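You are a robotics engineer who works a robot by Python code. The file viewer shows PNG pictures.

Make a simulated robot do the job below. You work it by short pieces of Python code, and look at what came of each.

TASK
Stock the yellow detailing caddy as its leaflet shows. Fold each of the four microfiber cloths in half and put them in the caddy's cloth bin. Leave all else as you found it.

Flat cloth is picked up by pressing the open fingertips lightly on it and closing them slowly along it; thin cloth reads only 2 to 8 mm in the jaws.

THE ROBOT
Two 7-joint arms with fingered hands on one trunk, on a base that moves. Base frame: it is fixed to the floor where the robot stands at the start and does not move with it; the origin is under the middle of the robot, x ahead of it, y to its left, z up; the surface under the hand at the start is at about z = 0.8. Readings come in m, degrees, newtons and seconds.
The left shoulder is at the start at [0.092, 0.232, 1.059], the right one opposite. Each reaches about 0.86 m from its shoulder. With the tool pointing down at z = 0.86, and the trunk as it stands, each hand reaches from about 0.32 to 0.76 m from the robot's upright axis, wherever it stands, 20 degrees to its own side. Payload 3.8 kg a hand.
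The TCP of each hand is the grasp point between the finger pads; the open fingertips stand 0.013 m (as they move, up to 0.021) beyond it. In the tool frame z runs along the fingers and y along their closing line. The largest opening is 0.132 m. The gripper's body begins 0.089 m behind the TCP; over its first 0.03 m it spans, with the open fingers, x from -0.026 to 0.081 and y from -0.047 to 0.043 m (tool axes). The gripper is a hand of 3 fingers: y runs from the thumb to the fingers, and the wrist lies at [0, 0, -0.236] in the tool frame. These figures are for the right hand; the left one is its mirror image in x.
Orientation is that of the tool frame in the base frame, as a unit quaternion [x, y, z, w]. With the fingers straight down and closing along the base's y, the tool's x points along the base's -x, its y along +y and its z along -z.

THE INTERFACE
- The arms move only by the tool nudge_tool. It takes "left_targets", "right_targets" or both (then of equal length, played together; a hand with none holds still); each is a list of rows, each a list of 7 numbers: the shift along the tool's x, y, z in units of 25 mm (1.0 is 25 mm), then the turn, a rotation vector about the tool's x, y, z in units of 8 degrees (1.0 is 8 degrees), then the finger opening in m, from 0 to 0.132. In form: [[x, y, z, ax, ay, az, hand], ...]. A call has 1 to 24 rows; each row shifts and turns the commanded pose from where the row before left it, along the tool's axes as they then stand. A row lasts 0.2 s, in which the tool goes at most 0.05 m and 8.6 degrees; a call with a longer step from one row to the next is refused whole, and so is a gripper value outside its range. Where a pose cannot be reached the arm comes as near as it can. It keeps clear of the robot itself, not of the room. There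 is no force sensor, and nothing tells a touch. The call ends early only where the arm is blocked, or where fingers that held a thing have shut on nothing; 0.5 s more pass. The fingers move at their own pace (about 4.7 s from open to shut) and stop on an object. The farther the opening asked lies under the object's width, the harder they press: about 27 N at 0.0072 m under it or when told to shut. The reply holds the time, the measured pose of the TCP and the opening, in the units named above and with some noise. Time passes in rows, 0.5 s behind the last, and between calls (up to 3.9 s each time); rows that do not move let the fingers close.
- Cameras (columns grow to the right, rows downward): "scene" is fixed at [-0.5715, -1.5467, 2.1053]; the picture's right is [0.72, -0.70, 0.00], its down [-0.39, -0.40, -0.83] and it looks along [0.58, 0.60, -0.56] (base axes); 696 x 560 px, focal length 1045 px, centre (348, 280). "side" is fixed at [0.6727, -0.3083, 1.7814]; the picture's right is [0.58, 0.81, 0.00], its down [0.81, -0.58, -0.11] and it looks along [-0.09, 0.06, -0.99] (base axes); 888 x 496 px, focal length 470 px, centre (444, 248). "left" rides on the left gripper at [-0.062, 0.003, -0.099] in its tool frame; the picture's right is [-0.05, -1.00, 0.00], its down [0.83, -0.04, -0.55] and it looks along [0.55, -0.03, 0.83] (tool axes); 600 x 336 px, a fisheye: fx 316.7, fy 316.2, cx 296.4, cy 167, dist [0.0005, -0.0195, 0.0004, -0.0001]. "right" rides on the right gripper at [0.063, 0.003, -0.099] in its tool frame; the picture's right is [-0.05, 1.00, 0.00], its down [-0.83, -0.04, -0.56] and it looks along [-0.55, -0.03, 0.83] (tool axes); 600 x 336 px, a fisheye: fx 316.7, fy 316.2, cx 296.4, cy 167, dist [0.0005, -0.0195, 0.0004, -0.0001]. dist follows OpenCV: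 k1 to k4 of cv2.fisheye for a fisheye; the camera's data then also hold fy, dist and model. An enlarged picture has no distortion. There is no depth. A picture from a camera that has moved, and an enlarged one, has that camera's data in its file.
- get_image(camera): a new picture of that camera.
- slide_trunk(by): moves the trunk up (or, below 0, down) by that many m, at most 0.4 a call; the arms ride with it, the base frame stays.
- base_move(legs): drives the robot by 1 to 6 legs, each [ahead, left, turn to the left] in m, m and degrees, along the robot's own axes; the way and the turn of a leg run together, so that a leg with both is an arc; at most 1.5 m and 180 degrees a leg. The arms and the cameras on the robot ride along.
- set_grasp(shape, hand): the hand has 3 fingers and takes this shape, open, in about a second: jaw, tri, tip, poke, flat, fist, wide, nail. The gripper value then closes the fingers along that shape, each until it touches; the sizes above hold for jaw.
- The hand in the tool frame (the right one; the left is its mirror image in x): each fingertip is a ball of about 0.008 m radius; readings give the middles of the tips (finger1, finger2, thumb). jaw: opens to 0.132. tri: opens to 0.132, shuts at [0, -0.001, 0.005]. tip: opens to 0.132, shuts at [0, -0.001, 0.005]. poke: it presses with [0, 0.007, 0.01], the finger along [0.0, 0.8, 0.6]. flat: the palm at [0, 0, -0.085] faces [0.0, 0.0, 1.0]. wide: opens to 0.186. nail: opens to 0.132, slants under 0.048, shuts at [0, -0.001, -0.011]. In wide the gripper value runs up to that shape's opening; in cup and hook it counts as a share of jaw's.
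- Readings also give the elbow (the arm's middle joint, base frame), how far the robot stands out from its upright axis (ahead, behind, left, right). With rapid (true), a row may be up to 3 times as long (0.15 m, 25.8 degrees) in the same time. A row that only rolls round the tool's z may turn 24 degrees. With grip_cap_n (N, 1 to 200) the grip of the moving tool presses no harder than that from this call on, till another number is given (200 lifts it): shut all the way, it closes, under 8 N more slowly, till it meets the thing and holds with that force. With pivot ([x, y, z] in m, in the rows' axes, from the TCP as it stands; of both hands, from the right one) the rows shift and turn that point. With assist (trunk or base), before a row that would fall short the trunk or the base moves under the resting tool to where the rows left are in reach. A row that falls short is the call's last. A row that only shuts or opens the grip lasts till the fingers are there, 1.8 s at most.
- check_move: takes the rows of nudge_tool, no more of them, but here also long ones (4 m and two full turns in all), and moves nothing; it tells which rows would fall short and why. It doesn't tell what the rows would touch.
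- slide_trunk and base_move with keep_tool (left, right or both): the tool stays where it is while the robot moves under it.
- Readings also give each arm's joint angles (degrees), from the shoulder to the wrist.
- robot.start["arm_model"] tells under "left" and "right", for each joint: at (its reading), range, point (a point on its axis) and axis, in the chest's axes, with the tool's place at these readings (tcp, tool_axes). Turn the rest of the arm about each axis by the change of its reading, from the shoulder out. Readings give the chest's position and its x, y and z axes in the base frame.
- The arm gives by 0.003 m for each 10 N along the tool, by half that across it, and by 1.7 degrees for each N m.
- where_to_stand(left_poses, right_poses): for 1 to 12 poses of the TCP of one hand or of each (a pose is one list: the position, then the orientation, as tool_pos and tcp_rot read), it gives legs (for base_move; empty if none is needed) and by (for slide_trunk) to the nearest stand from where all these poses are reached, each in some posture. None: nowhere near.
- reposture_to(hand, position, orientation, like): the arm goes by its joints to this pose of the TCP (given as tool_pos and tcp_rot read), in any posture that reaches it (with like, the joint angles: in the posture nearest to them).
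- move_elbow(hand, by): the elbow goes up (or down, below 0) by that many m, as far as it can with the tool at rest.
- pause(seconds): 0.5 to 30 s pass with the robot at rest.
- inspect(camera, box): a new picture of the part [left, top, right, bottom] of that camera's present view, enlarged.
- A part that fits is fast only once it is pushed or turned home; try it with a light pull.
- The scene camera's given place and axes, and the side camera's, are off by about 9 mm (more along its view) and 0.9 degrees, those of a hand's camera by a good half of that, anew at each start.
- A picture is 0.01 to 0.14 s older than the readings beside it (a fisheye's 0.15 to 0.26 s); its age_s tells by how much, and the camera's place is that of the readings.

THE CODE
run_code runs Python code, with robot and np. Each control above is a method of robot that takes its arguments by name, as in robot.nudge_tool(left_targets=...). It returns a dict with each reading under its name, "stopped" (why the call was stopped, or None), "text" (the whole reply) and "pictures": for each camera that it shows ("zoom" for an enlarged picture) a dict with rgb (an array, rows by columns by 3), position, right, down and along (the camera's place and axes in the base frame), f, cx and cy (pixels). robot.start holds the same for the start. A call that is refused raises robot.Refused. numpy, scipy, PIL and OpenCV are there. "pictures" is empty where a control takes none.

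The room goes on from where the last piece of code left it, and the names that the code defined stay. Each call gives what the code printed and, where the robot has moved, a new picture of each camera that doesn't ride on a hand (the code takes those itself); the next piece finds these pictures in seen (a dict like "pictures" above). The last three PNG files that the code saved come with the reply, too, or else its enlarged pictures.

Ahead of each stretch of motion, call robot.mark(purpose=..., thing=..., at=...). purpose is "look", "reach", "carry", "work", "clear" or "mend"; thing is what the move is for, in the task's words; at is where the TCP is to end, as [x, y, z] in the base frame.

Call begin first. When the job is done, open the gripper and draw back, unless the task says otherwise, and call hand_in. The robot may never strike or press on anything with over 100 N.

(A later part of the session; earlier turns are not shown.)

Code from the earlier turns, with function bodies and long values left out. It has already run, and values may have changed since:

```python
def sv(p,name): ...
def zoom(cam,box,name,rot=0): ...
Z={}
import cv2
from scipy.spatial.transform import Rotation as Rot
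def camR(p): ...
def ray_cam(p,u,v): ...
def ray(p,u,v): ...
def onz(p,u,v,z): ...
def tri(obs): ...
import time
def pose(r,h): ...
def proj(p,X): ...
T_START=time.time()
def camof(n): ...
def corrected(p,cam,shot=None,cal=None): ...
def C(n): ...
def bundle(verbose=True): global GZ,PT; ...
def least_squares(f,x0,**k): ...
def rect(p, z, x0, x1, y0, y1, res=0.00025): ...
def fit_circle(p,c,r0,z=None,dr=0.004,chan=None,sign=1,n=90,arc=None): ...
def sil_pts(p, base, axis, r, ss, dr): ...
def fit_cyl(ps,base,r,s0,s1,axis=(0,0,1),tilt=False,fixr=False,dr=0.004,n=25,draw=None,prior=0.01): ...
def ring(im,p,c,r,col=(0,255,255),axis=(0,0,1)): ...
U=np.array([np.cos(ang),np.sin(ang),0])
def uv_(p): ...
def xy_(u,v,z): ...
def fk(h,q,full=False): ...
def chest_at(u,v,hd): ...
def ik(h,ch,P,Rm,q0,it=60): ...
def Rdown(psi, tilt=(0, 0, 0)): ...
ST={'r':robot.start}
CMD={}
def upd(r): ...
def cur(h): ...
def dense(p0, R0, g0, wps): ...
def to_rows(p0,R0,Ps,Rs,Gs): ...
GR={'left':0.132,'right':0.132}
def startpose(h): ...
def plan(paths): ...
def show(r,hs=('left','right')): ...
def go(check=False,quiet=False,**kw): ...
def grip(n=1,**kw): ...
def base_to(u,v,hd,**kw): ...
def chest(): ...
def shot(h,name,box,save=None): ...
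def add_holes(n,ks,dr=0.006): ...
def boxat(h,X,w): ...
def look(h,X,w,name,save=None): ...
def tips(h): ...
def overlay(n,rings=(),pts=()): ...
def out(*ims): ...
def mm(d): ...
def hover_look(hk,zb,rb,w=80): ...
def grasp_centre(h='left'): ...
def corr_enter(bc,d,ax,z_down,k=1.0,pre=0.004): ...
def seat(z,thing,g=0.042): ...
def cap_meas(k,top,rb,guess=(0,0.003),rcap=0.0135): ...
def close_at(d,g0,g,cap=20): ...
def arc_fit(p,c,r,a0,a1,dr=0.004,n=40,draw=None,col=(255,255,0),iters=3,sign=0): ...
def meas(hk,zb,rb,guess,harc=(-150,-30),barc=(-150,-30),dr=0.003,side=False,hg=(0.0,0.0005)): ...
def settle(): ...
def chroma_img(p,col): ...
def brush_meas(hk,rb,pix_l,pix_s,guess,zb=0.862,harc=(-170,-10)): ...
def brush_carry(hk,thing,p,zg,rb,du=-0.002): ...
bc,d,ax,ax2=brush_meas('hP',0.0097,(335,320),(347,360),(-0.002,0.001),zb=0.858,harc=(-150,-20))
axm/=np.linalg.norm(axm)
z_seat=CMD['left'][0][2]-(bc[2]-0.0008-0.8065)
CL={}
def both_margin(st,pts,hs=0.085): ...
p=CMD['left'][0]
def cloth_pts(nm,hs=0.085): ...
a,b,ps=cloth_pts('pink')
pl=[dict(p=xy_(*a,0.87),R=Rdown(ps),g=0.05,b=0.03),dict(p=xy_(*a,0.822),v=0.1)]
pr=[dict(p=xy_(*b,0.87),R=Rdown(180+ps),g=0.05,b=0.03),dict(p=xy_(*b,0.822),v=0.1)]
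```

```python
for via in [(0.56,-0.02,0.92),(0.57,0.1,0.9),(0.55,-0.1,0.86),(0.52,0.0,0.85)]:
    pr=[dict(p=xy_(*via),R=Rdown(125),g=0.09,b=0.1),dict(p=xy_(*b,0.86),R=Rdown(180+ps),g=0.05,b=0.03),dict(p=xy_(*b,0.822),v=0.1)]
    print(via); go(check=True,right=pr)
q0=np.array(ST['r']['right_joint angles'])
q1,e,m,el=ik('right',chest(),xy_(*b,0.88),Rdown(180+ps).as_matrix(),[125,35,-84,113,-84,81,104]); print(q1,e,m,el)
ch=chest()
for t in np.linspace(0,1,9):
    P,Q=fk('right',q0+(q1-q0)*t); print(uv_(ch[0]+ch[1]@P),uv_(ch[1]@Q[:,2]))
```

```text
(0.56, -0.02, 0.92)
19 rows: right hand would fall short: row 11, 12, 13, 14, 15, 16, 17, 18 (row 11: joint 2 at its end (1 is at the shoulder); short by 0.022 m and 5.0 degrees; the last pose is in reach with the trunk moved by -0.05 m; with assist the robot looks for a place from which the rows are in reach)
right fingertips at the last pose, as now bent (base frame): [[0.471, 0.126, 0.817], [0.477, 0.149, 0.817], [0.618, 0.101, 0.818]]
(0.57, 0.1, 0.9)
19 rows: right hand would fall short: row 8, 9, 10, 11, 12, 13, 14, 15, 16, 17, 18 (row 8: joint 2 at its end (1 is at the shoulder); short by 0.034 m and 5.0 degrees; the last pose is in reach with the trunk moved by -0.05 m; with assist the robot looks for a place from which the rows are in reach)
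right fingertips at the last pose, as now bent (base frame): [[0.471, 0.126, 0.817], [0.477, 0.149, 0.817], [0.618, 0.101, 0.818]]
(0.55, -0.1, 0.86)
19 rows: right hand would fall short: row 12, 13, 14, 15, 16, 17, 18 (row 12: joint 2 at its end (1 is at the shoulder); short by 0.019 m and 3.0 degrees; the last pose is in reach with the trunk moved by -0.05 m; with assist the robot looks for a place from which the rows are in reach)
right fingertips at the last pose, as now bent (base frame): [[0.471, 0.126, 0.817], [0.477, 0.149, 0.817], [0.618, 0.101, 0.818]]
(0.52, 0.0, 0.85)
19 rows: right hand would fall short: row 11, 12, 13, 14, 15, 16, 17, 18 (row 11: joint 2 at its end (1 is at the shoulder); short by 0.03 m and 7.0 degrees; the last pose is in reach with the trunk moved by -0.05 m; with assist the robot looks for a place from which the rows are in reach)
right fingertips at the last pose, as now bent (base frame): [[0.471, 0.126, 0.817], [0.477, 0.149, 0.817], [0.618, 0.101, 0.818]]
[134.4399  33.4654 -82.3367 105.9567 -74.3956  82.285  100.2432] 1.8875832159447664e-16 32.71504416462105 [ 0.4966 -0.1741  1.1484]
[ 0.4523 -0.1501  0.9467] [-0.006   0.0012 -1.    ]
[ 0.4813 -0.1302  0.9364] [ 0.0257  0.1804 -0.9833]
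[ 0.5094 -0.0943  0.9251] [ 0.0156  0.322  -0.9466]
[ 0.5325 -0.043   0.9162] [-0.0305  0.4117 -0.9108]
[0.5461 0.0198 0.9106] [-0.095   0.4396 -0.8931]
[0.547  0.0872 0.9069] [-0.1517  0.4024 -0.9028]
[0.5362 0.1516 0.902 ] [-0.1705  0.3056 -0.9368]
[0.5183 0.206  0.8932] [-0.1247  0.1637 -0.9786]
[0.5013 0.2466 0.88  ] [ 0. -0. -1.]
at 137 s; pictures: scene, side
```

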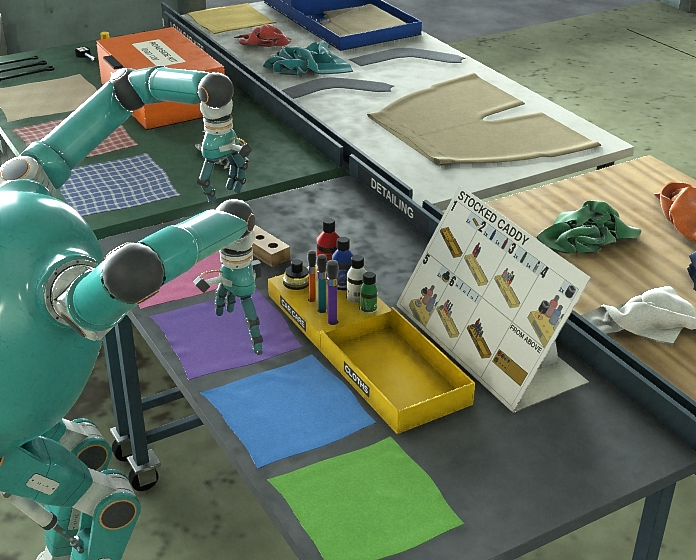

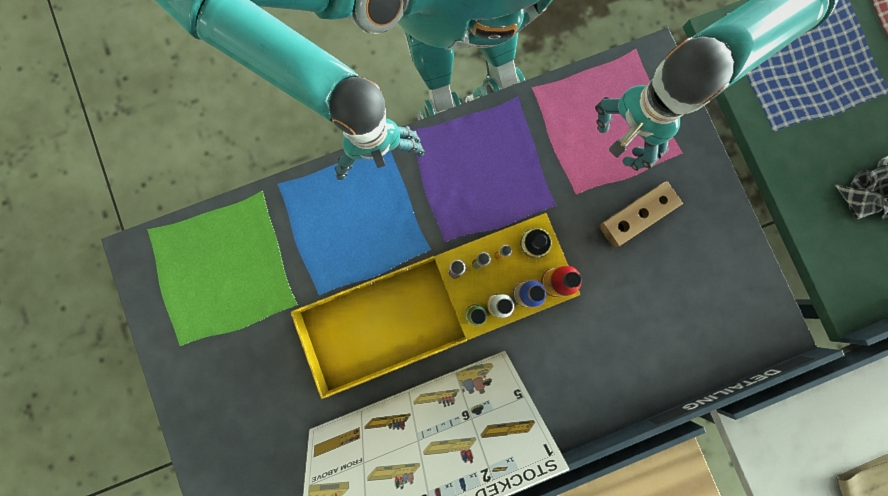

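```python
robot.mark(purpose='reach',thing='pink microfiber cloth',at=xy_(*a,0.86).tolist())
go(left=[dict(p=xy_(0.53,0.37,0.95),R=Rdown(ps),b=0.08),dict(p=xy_(*a,0.86),g=0.05,v=0.15)],right=[dict(g=0.06)])
robot.mark(purpose='reach',thing='pink microfiber cloth',at=xy_(*b,0.86).tolist())
q1,e,m,el=ik('right',chest(),xy_(*b,0.86),Rdown(180+ps).as_matrix(),q1)
r=upd(robot.reposture_to(hand='right',position=xy_(*b,0.86).tolist(),orientation=Rdown(180+ps).as_quat().tolist(),like=[float(x) for x in q1]))
CMD['right']=(xy_(*b,0.86),Rdown(180+ps)); show(r); print(r['right_elbow'],r['left_elbow'])
Z['ra']=None
look('right',xy_(*b,0.8),168,'ra'); look('left',xy_(*a,0.8),168,'la'); look('scene',xy_(0.5,0.33,0.83),70,'sa')
out(overlay('la',[],tips('left')),overlay('ra',[],tips('right')),overlay('sa',[],np.r_[tips('left'),tips('right')]))
```

```text
13 rows
left uvz [0.502  0.4168 0.8596] gap 0.0502 q [110.1, 91.8, -70.4, 136.1, 101.6, -85.4, 70.2] err [-0.2  0.3 -0.4] [ 0.05 -0.25 -0.14]
right uvz [ 0.4528 -0.1503  0.9469] gap 0.055 q [55.7, 133.4, -14.1, 132.4, -50.6, 76.0, 128.4] err [ 0.   0.  -0.2] [0.01 0.11 0.  ]
t 140.3 stopped None base [0.1653, 0.1407, -14.0] chest [0.2069, 0.1321, 1.0429]
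Traceback (most recent call last):
  File "code60", line 6, in <module>
    r=upd(robot.reposture_to(hand='right',position=xy_(*b,0.86).tolist(),orientation=Rdown(180+ps).as_quat().tolist(),like=[float(x) for x in q1]))
          ~~~~~~~~~~~~~~~~~~^^^^^^^^^^^^^^^^^^^^^^^^^^^^^^^^^^^^^^^^^^^^^^^^^^^^^^^^^^^^^^^^^^^^^^^^^^^^^^^^^^^^^^^^^^^^^^^^^^^^^^^^^^^^^^^^^^^^^^
Refused: it found no way there; nothing moved
at 140 s; pictures: scene, side
```

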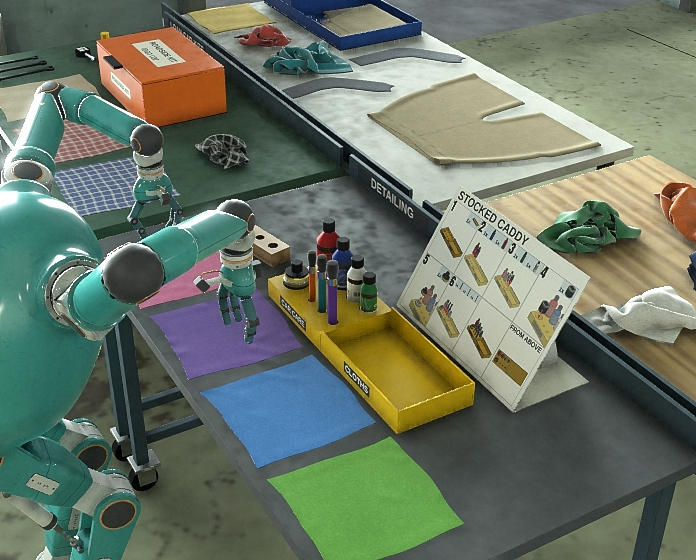

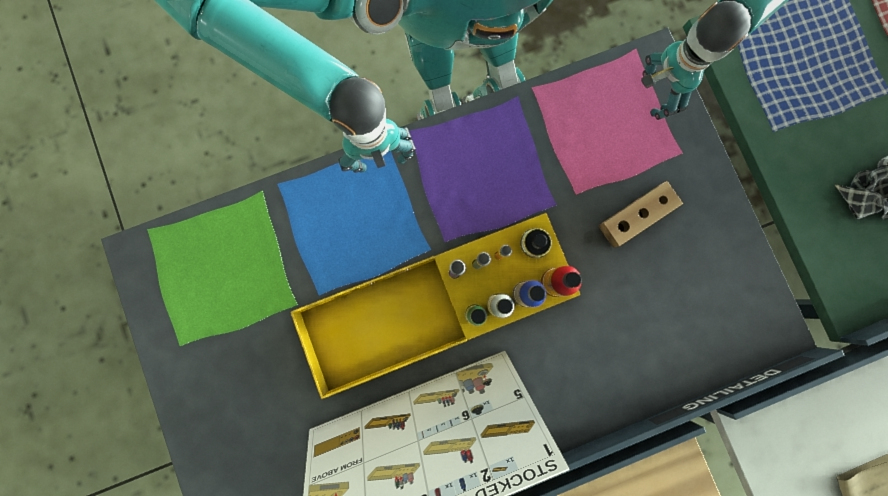

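```python
def chk(h,wps):
    p0,R0=startpose(h); r=robot.check_move(**{h+'_targets':to_rows(p0,R0,[w[0] for w in wps],[w[1] for w in wps],[0.05]*len(wps))}); return r['text'].split('\n')[0]
for v in [-0.05,0.05,0.12,0.18,0.2466]:
    for z in [0.86,0.95]:
        print(v,z,chk('right',[(xy_(0.501,v,z),Rdown(180))]))
def ps7(u,v,z,psi): return [*xy_(u,v,z).tolist(),*Rdown(psi).as_quat().tolist()]
print(robot.where_to_stand(left_poses=[ps7(*a,0.815,0),ps7(*a,0.96,0)],right_poses=[ps7(*b,0.815,180),ps7(*b,0.96,180)])['text'])
print(robot.where_to_stand(right_poses=[ps7(*b,0.86,180)])['text'])
```

```text
-0.05 0.86 every row is in reach
-0.05 0.95 every row is in reach
0.05 0.86 every row is in reach
0.05 0.95 every row is in reach
0.12 0.86 every row is in reach
0.12 0.95 every row is in reach
0.18 0.86 every row is in reach
0.18 0.95 every row is in reach
0.2466 0.86 every row is in reach
0.2466 0.95 every row is in reach
legs: []
by: 0.0
legs: []
by: 0.0
at 140 s; pictures: scene, side
```

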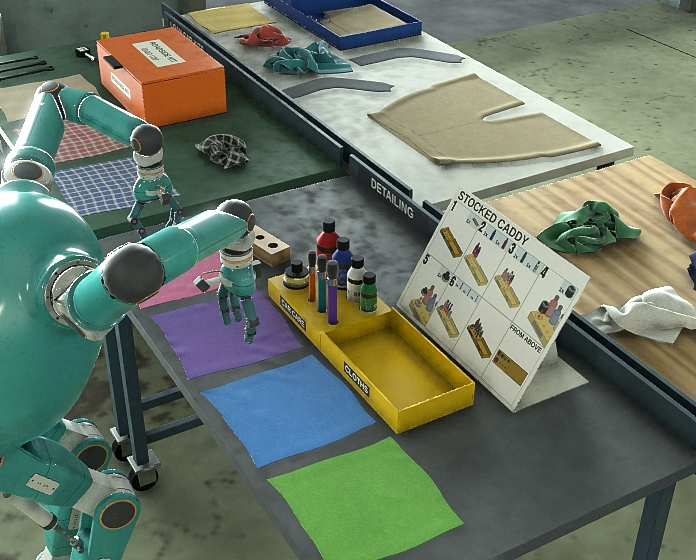

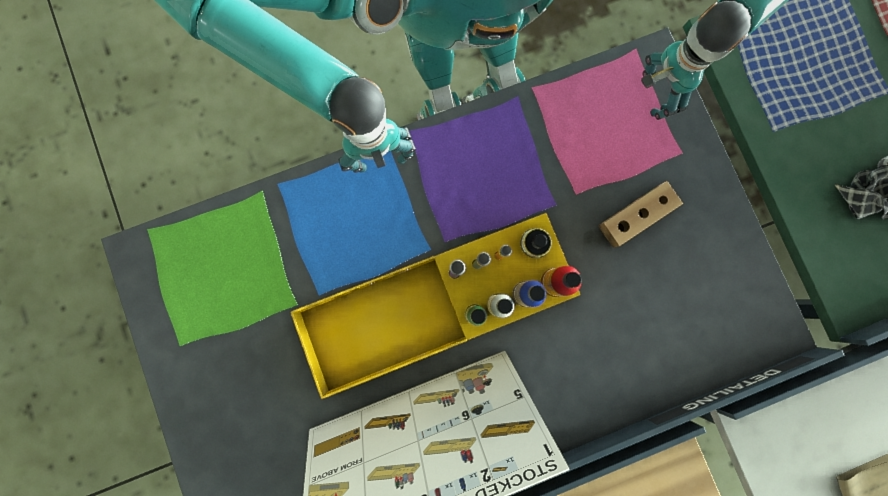

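```python
pr=[dict(p=xy_(0.5,0.19,0.9),R=Rdown(180+ps),g=0.05,b=0.06),dict(p=xy_(*b,0.86),v=0.15)]
go(check=True,right=pr)
pr2=[dict(p=xy_(*b,0.86),R=Rdown(180+ps),g=0.05)]
go(check=True,right=pr2)
# self-motion of the right arm at the present pose
q=np.array(ST['r']['right_joint angles'],float); ch=chest(); P0_,Q0_=fk('right',q)
for i in range(61):
    p,Q,ax,pt=fk('right',q,True); J=np.vstack([np.cross(ax,p-pt).T,ax.T]); n=np.linalg.svd(J)[2][-1]; n*=np.sign(n[0])
    e=np.r_[P0_-p,cv2.Rodrigues(Q0_@Q.T)[0].ravel()]
    if i%10==0: print(q.round(0),uv_(ch[0]+ch[1]@pt[3]))
    q=q+n*2+np.degrees(np.linalg.pinv(J)@e)
```

```text
17 rows: right hand would fall short: row 9, 10, 11, 12, 13, 14, 15, 16, 17 (row 9: joint 2 at its end (1 is at the shoulder); short by 0.005 m and 1.0 degrees; another posture of the arm reaches the last pose; with assist the robot looks for a place from which the rows are in reach)
right fingertips at the last pose, as now bent (base frame): [[0.508, 0.116, 0.856], [0.514, 0.14, 0.856], [0.58, 0.11, 0.857]]
15 rows: right hand would fall short: row 8, 9, 10, 11, 12, 13, 14, 15 (row 8: joint 2 at its end (1 is at the shoulder); short by 0.007 m and 2.0 degrees; another posture of the arm reaches the last pose; with assist the robot looks for a place from which the rows are in reach)
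right fingertips at the last pose, as now bent (base frame): [[0.508, 0.116, 0.856], [0.514, 0.14, 0.856], [0.58, 0.111, 0.857]]
[ 56. 133. -14. 132. -51.  76. 128.] [ 0.2086 -0.3125  1.2381]
[ 66. 123. -18. 133. -56.  85. 136.] [ 0.2259 -0.3437  1.192 ]
[ 80. 117. -29. 134. -59.  91. 139.] [ 0.2377 -0.3563  1.1657]
[ 94. 115. -42. 135. -60.  93. 140.] [ 0.2433 -0.3608  1.1543]
[108. 114. -56. 135. -61.  94. 141.] [ 0.2466 -0.3631  1.1478]
[122. 114. -70. 136. -63.  95. 142.] [ 0.249  -0.3645  1.1432]
[136. 114. -84. 136. -64.  96. 142.] [ 0.2508 -0.3655  1.1393]
at 140 s; pictures: scene, side
```

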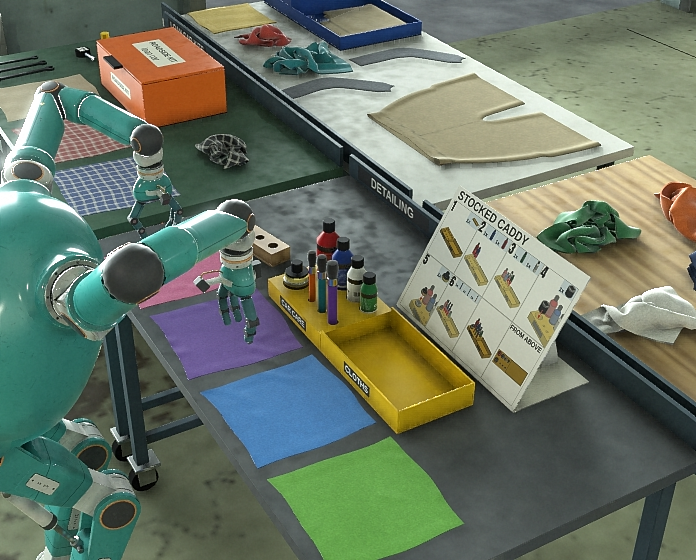

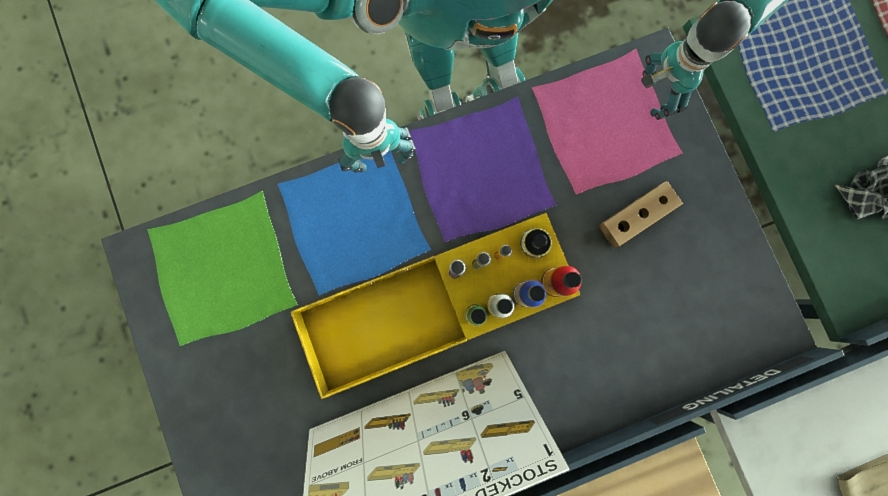

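```python
robot.mark(purpose='reach',thing='pink microfiber cloth',at=xy_(*b,0.86).tolist())
done=False
for vm,zm in [(0.17,0.89),(0.08,0.91),(-0.02,0.92)]:
    Pm=xy_(0.5,vm,zm); q1,e,m,el=ik('right',chest(),Pm,Rdown(180+ps).as_matrix(),[125,50,-82,113,-80,82,100])
    try:
        r=upd(robot.reposture_to(hand='right',position=Pm.tolist(),orientation=Rdown(180+ps).as_quat().tolist(),like=[float(x) for x in q1])); done=True; break
    except robot.Refused as ex: print(vm,ex)
if not done: r=upd(robot.move_elbow(hand='right',by=-0.09))
CMD.pop('right'); show(r); print(r['right_elbow'],r['left_elbow'])
pr=[dict(p=xy_(*b,0.86),R=Rdown(180+ps),g=0.05)]
r=go(check=True,right=pr)
if 'every row' in r['text']:
    go(right=pr)
    look('right',xy_(*b,0.8),168,'ra'); look('left',xy_(*a,0.8),168,'la'); look('scene',xy_(0.5,0.33,0.83),70,'sa')
    out(overlay('la',[],tips('left')),overlay('ra',[],tips('right')),overlay('sa',[],np.r_[tips('left'),tips('right')]))
```

```text
0.17 it found no way there; nothing moved
left uvz [0.5022 0.4166 0.8597] gap 0.0502 q [110.0, 91.7, -70.6, 136.1, 101.4, -85.3, 70.3] err [-0.1  0.1 -0.3] [ 0.05 -0.25 -0.14]
right uvz [0.4997 0.0801 0.9099] gap 0.0602 q [128.7, 64.2, -75.8, 127.4, -71.4, 87.6, 91.8]
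t 143.5 stopped None base [0.1653, 0.1407, -14.0] chest [0.2066, 0.1322, 1.044]
[0.412, -0.326, 1.149] [0.529, 0.577, 1.1151]
7 rows: every row is in reach
right fingertips at the last pose, as now bent (base frame): [[0.506, 0.117, 0.855], [0.511, 0.14, 0.855], [0.583, 0.11, 0.856]]
7 rows
right uvz [0.5016 0.2474 0.8598] gap 0.0509 q [130.7, 32.3, -81.2, 106.4, -78.3, 83.3, 101.6] err [ 0.6  0.7 -0.2] [-0.09 -0.07  0.02]
t 145.3 stopped None base [0.1653, 0.1407, -14.0] chest [0.207, 0.1321, 1.0426]
at 145 s; pictures: scene, side, a.png, b.png, c.png
```

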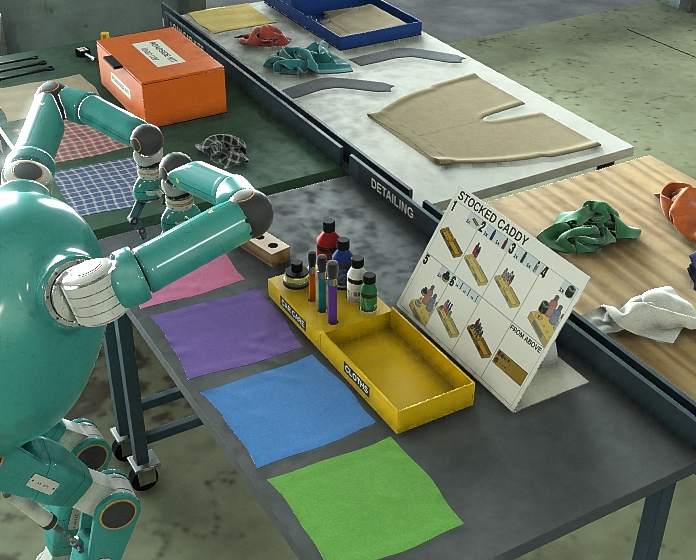

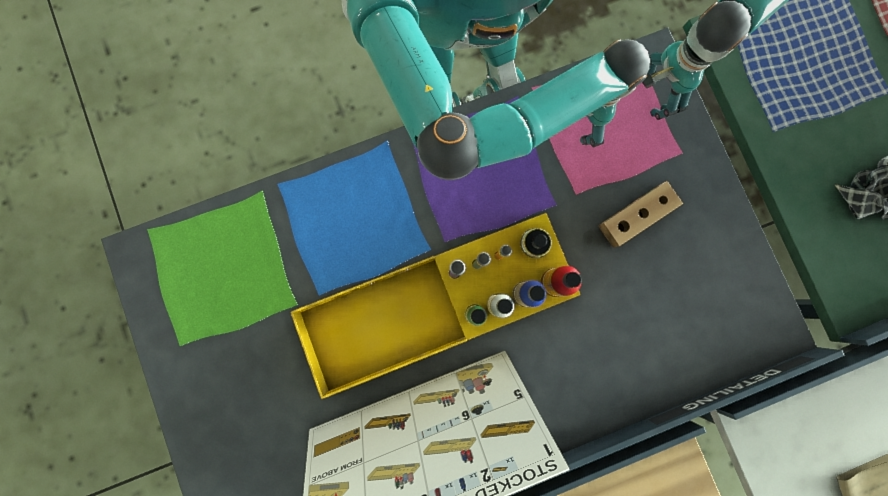

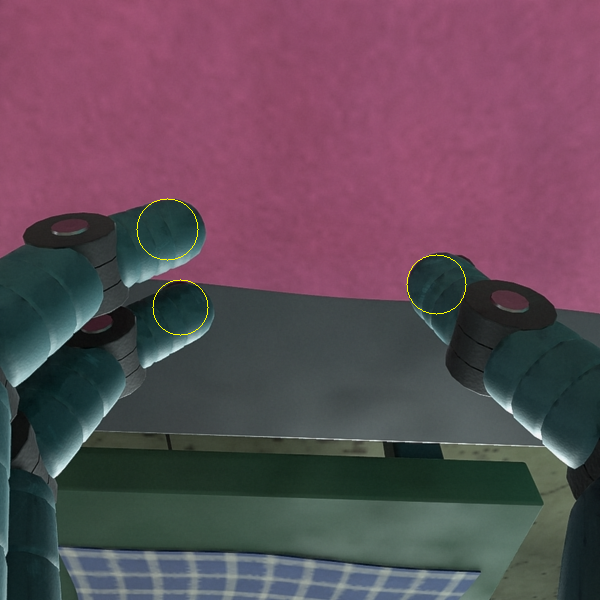

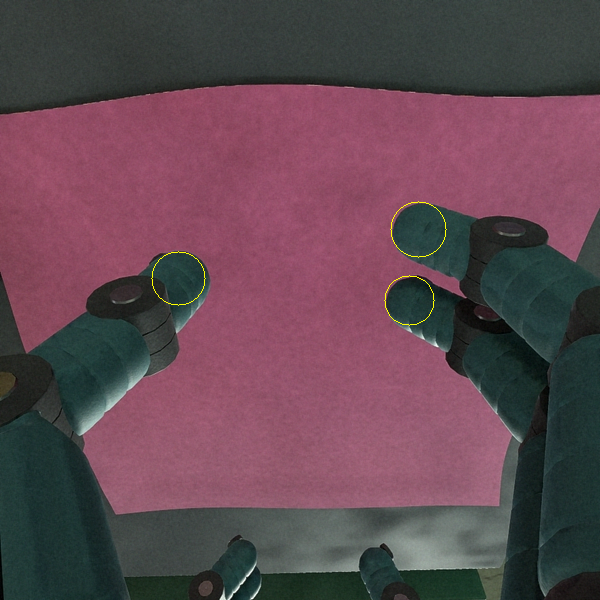

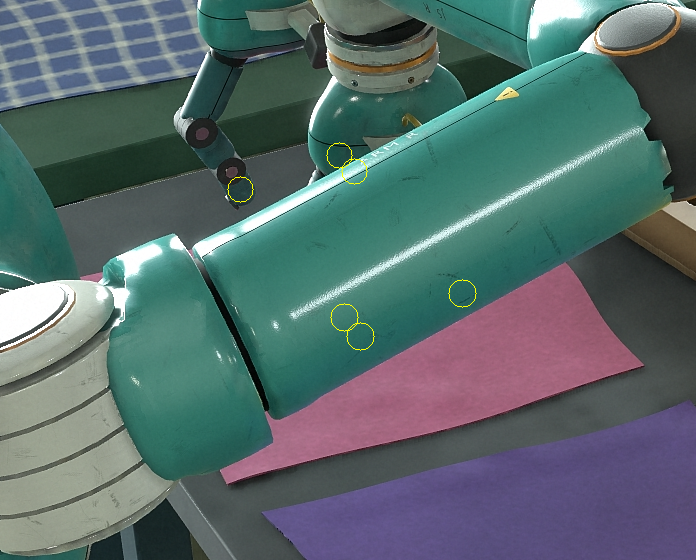

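```python
print(uv_(onz(C('ra'),115,513,0.802)),CL['pink']['FL'],uv_(onz(C('ra'),499,505,0.802)),CL['pink']['NL'])
F0={h:np.array(ST['r'][h+'_fingertips']) for h in ('left','right')}
def down_to(zl,zr):
    go(left=[dict(p=np.r_[CMD['left'][0][:2],max(zl+0.008,0)],v=0.1),dict(p=np.r_[CMD['left'][0][:2],zl],v=0.025)],right=[dict(p=np.r_[CMD['right'][0][:2],zr+0.008],v=0.1),dict(p=np.r_[CMD['right'][0][:2],zr],v=0.025)])
    for h in F0: print(h,ST['r'][h+'_fingertips'])
robot.mark(purpose='reach',thing='pink microfiber cloth',at=xy_(*a,0.8145).tolist())
down_to(0.815,0.8145)
look('right',xy_(*b,0.8),110,'ra'); look('left',xy_(*a,0.8),110,'la')
out(overlay('la',[],tips('left')),overlay('ra',[],tips('right')))
```

```text
[0.6278 0.4547 0.802 ] [0.6272 0.4526] [0.3803 0.4577 0.802 ] [0.3779 0.4576]
5 rows
left uvz [0.5022 0.4169 0.8148] gap 0.0502 q [104.3, 90.1, -73.2, 136.9, 93.9, -81.0, 71.6] err [-0.   0.4 -0.2] [ 0.05 -0.25 -0.14]
right uvz [0.5007 0.2467 0.8142] gap 0.0509 q [126.7, 30.9, -84.6, 107.2, -83.6, 80.0, 102.8] err [-0.5  0.3 -0.3] [-0.02 -0.16  0.02]
t 146.6 stopped None base [0.1653, 0.1407, -14.0] chest [0.207, 0.132, 1.0426]
left [[-0.0113, 0.0328, 0.0045], [0.0117, 0.0323, 0.0051], [0.0, -0.0341, 0.0033]]
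right [[0.0116, 0.0329, 0.0052], [-0.0118, 0.033, 0.0055], [0.0002, -0.0338, 0.0038]]
at 147 s; pictures: scene, side, a.png, b.png
```

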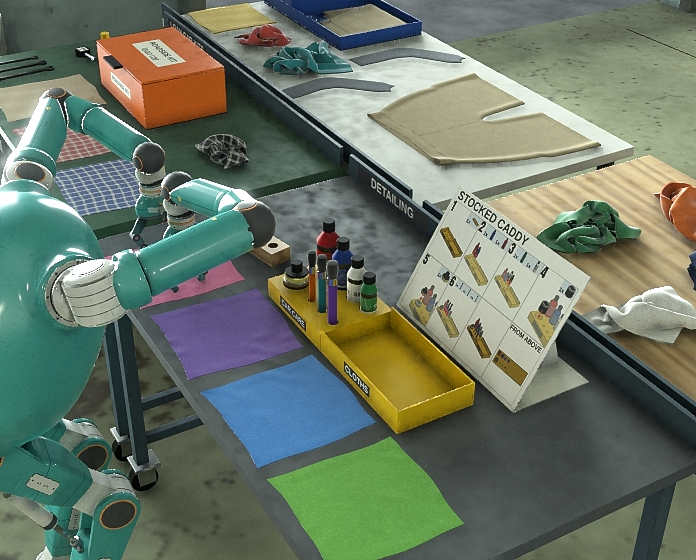

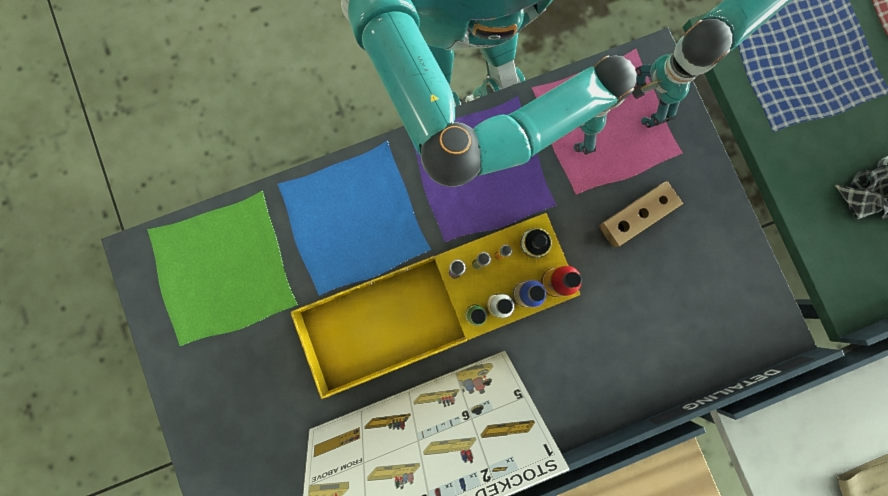

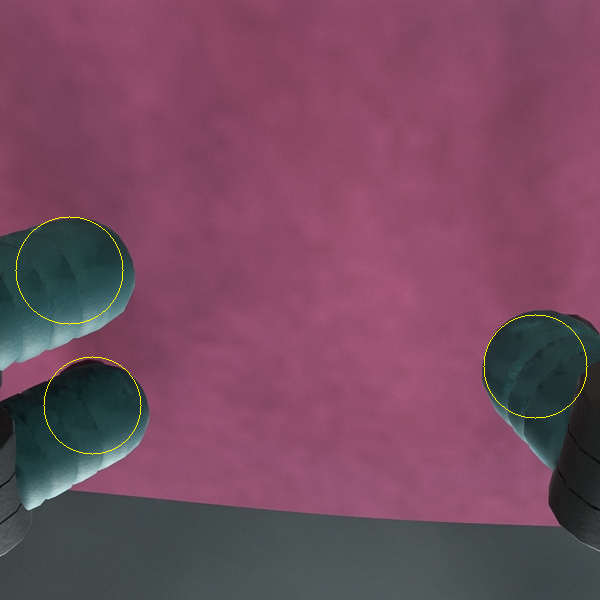

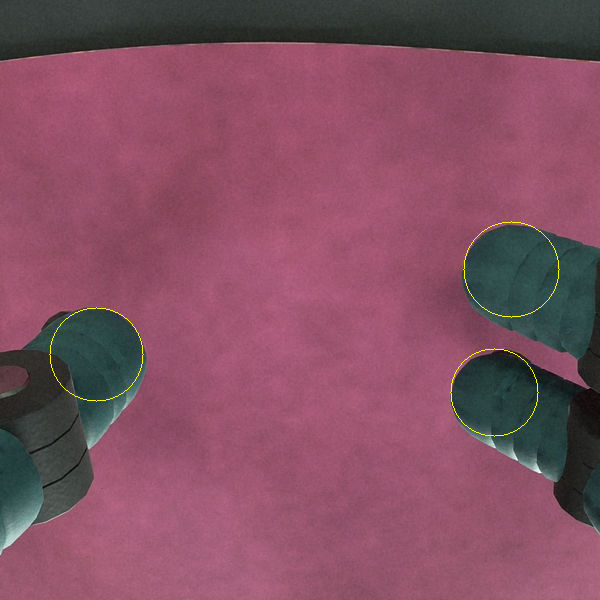

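```python
def errz(h): return cur(h)[0][2]-CMD[h][0][2]
def step(dl,dr):
    go(left=[dict(p=CMD['left'][0]-[0,0,dl],v=0.015)],right=[dict(p=CMD['right'][0]-[0,0,dr],v=0.015)])
    for h in F0: print(h,ST['r'][h+'_fingertips'])
step(0.0025,0.0025)
look('right',xy_(*b,0.8),110,'ra'); look('left',xy_(*a,0.8),110,'la')
out(overlay('la',[],tips('left')),overlay('ra',[],tips('right')))
```

```text
1 rows
left uvz [0.5021 0.4168 0.8129] gap 0.0502 q [104.0, 90.0, -73.3, 136.9, 93.5, -80.7, 71.6] err [-0.1  0.3  0.4] [ 0.05 -0.25 -0.14]
right uvz [0.5005 0.2469 0.8125] gap 0.0509 q [126.6, 30.8, -84.7, 107.2, -83.8, 79.9, 102.8] err [-0.6  0.5  0.5] [-0.09 -0.07  0.11]
t 147.1 stopped None base [0.1653, 0.1407, -14.0] chest [0.2069, 0.132, 1.0427]
left [[-0.0113, 0.0328, 0.0045], [0.0117, 0.0323, 0.0051], [0.0, -0.0341, 0.0033]]
right [[0.0116, 0.0329, 0.0052], [-0.0118, 0.033, 0.0055], [0.0002, -0.0338, 0.0038]]
at 147 s; pictures: scene, side, a.png, b.png
```

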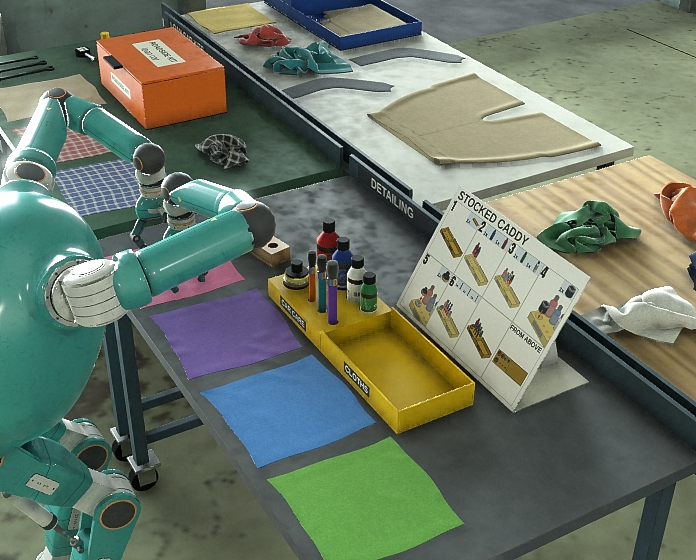

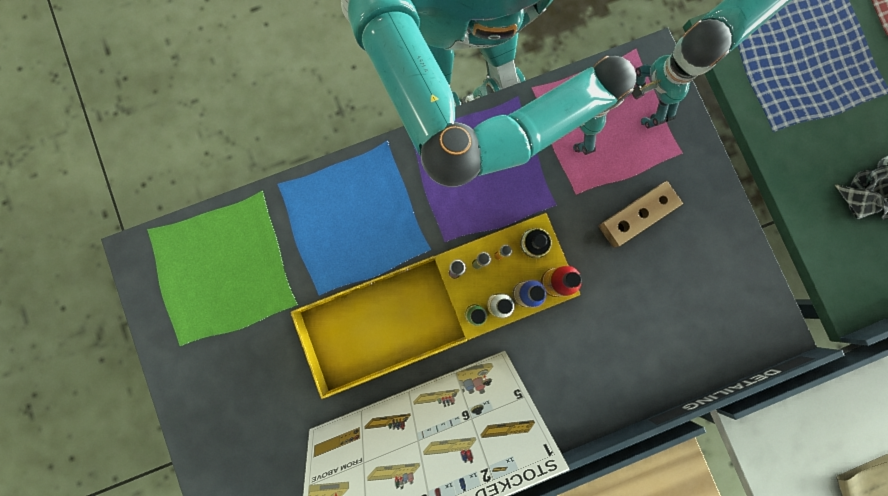

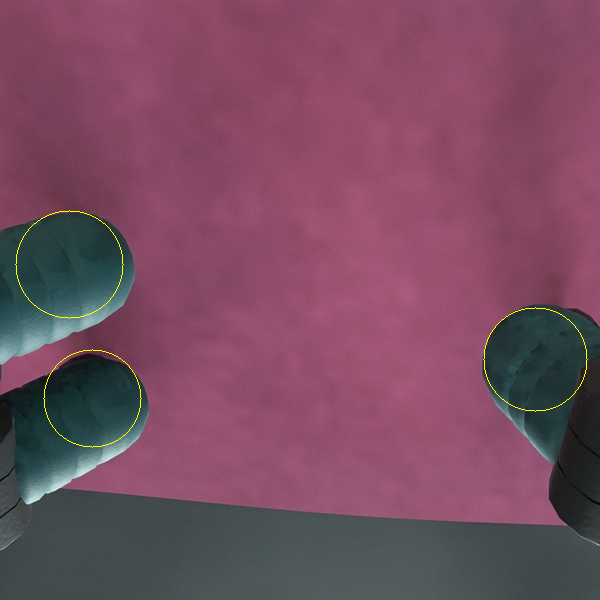

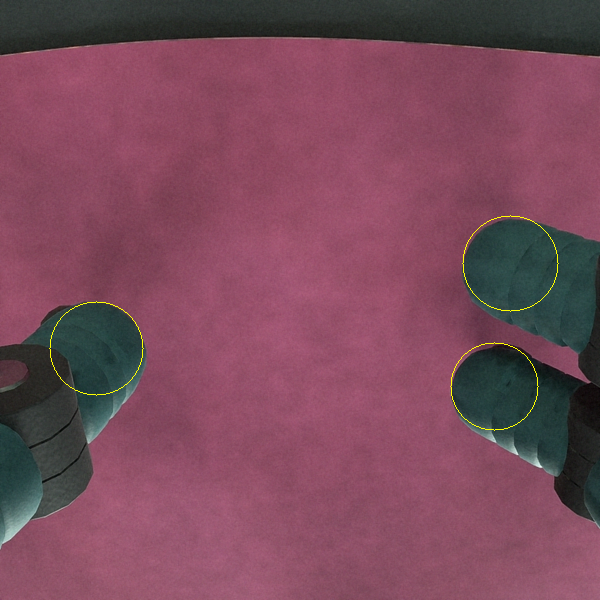

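```python
step(0.002,0.002)
```

```text
1 rows
left uvz [0.5022 0.4168 0.8126] gap 0.0506 q [103.8, 90.1, -73.3, 136.7, 93.7, -80.5, 71.4] err [-0.   0.2  2.1] [-0.18 -0.14  0.02]
right uvz [0.5001 0.2469 0.8121] gap 0.0509 q [126.4, 30.8, -84.7, 107.1, -83.7, 79.8, 102.7] err [-1.   0.6  2.1] [ 0.   -0.    0.11]
t 147.8 stopped None base [0.1653, 0.1407, -14.0] chest [0.2065, 0.132, 1.0427]
left [[-0.0113, 0.0328, 0.0045], [0.0117, 0.0323, 0.0051], [0.0, -0.0341, 0.0033]]
right [[0.0116, 0.0329, 0.0052], [-0.0118, 0.033, 0.0055], [0.0002, -0.0338, 0.0038]]
at 148 s; pictures: scene, side
```

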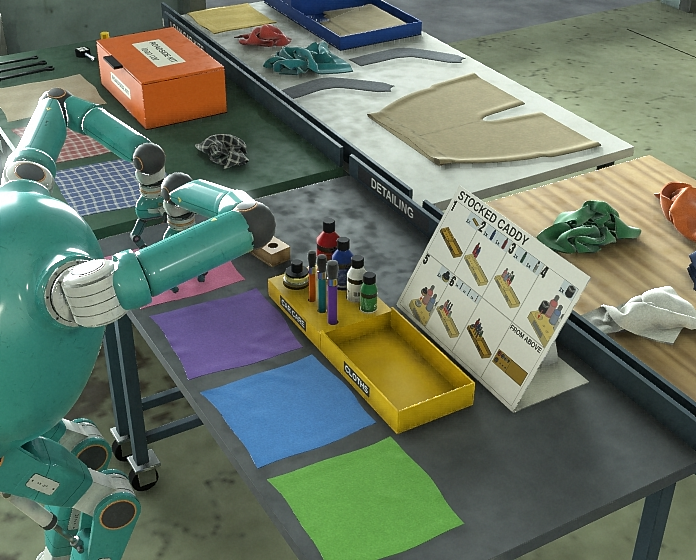

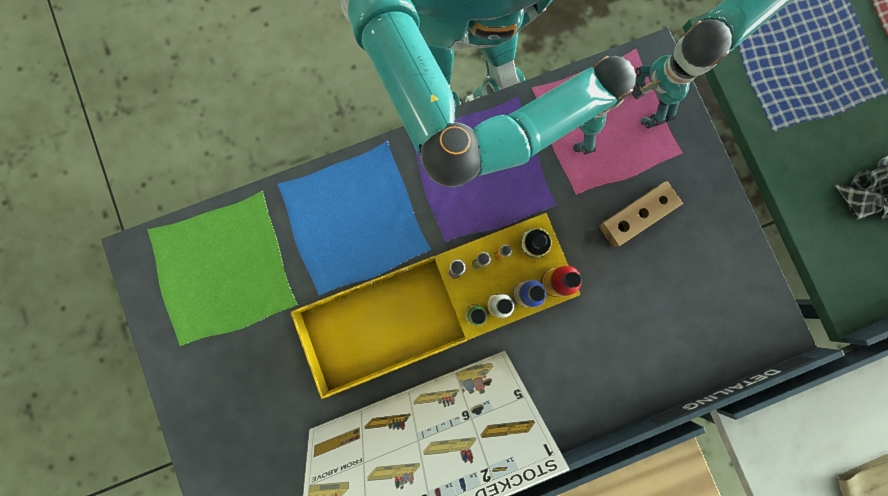

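```python
robot.mark(purpose='work',thing='pink microfiber cloth',at=CMD['left'][0].tolist())
def pinch(tilt=-1.3,n=13,g1=0.0):
    rows={}
    for h in ('left','right'):
        gs=np.linspace(GR[h],g1,n+1)[1:]
        rows[h]=[[0,0,0,(tilt/8 if i==0 else 0),0,0,float(g)] for i,g in enumerate(gs)]
        # a tiny shift keeps the rows at their own pace
        for i,r_ in enumerate(rows[h]): r_[2]=0.0004*(1 if i%2 else -1)
        CMD[h]=(CMD[h][0],CMD[h][1]*Rot.from_rotvec([np.radians(tilt),0,0])); GR[h]=g1
    r=upd(robot.nudge_tool(left_targets=rows['left'],right_targets=rows['right'],grip_cap_n=200)); show(r)
    for h in F0: print(h,ST['r'][h+'_fingertips'])
pinch()
look('right',xy_(*b,0.8),150,'ra'); look('left',xy_(*a,0.8),150,'la'); look('side',xy_(0.5,0.33,0.8),80,'da')
out(overlay('la'),overlay('ra'),overlay('da'))
```

```text
left uvz [0.5026 0.416  0.8136] gap 0.0422 q [103.9, 90.1, -73.0, 137.4, 93.0, -80.6, 72.3] err [ 0.2 -0.6  3.1] [0.18 0.14 0.11]
right uvz [0.4989 0.2473 0.8125] gap 0.0394 q [126.0, 30.7, -84.3, 106.1, -82.3, 80.1, 101.4] err [-2.1  1.3  2.5] [0.04 0.33 0.18]
t 150.8 stopped stopped in row 3 (right hand): the held thing left the tool; the commanded pose is now the measured one base [0.1653, 0.1407, -14.0] chest [0.2066, 0.132, 1.0426]
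left [[-0.0123, 0.0289, 0.0062], [0.0121, 0.0301, 0.0065], [-0.0006, -0.0315, 0.005]]
right [[0.0117, 0.0284, 0.0043], [-0.0122, 0.029, 0.0057], [-0.0002, -0.0285, 0.0038]]
at 151 s; pictures: scene, side, a.png, b.png, c.png
```

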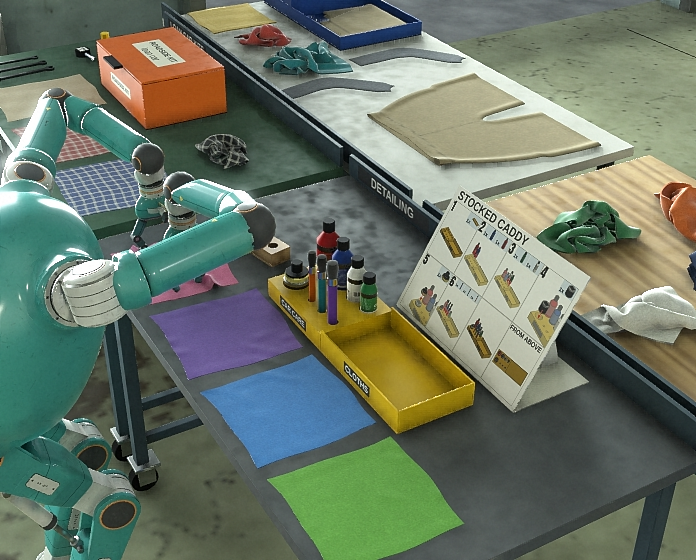

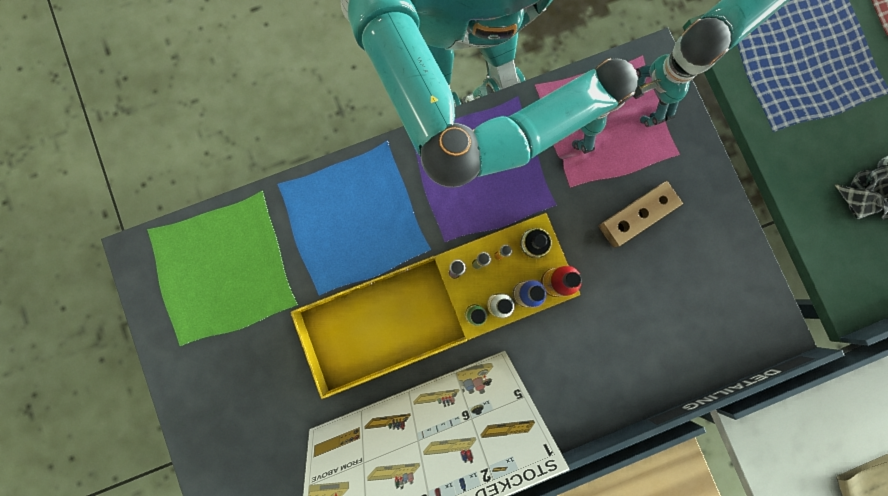

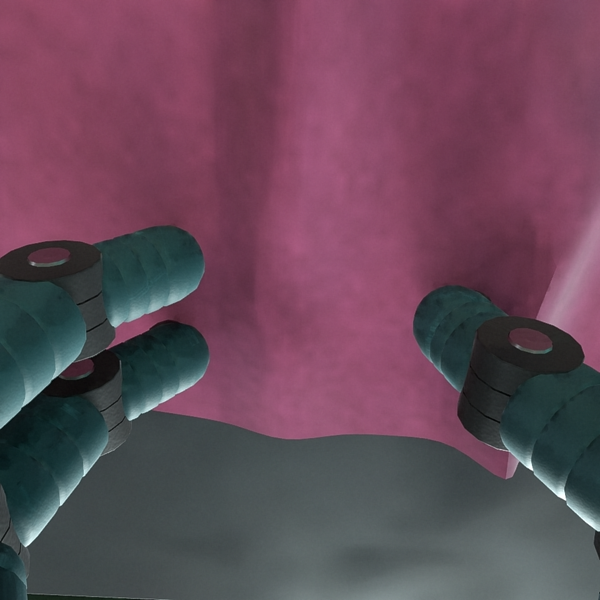

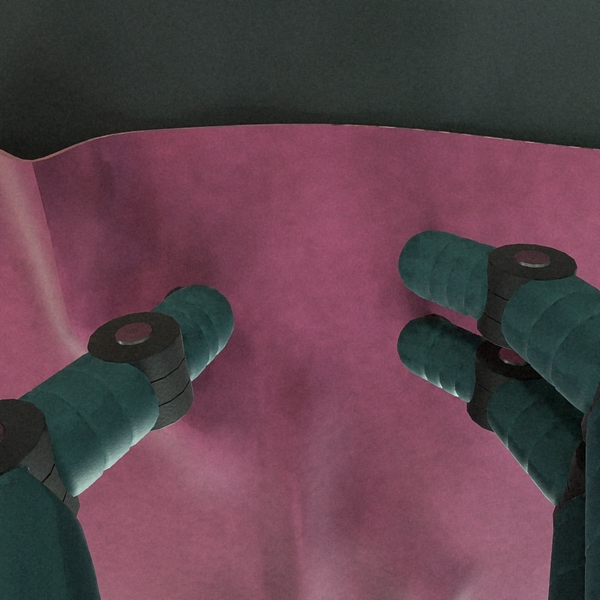

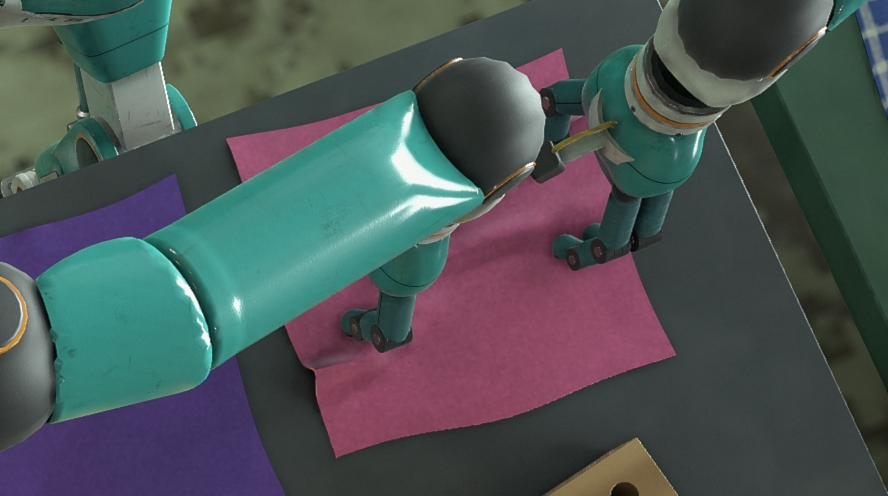

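```python
CMD.clear()
r=ST['r']; GR['left']=r['left_finger_gap']; GR['right']=r['right_finger_gap']
for h in F0: CMD[h]=cur(h)
rows={h:[[0,0,0.0016/0.025,0,0,0,GR[h]],[0,0,0,0,0,0,GR[h]],[0,0,0,0,0,0,0.0]] for h in F0}
for h in F0: CMD[h]=(CMD[h][0]+CMD[h][1].apply([0,0,0.0016]),CMD[h][1]); GR[h]=0.0
r=upd(robot.nudge_tool(left_targets=rows['left'],right_targets=rows['right'])); show(r)
for h in F0: print(h,ST['r'][h+'_fingertips'])
look('right',xy_(*b,0.8),150,'ra'); look('left',xy_(*a,0.8),150,'la'); look('side',xy_(0.5,0.33,0.8),80,'da')
out(overlay('la'),overlay('ra'),overlay('da'))
```

```text
left uvz [0.503  0.416  0.8133] gap 0.0096 q [103.8, 90.1, -73.0, 137.4, 92.6, -80.5, 72.3] err [ 0.4 -0.1  1.3] [-0.11 -0.23 -0.09]
right uvz [0.4985 0.2474 0.8126] gap 0.0 q [125.9, 30.8, -84.2, 106.2, -82.3, 80.0, 101.3] err [-0.3  0.2  1.7] [ 0.23 -0.11  0.09]
t 153.9 stopped None base [0.1653, 0.1407, -14.0] chest [0.2059, 0.132, 1.043]
left [[-0.0122, 0.0066, 0.0023], [0.0118, 0.0072, 0.0036], [0.0001, -0.0066, 0.0002]]
right [[0.0126, 0.0046, 0.0045], [-0.0124, 0.0075, 0.0059], [0.0001, -0.0079, 0.0034]]
at 154 s; pictures: scene, side, a.png, b.png, c.png
```

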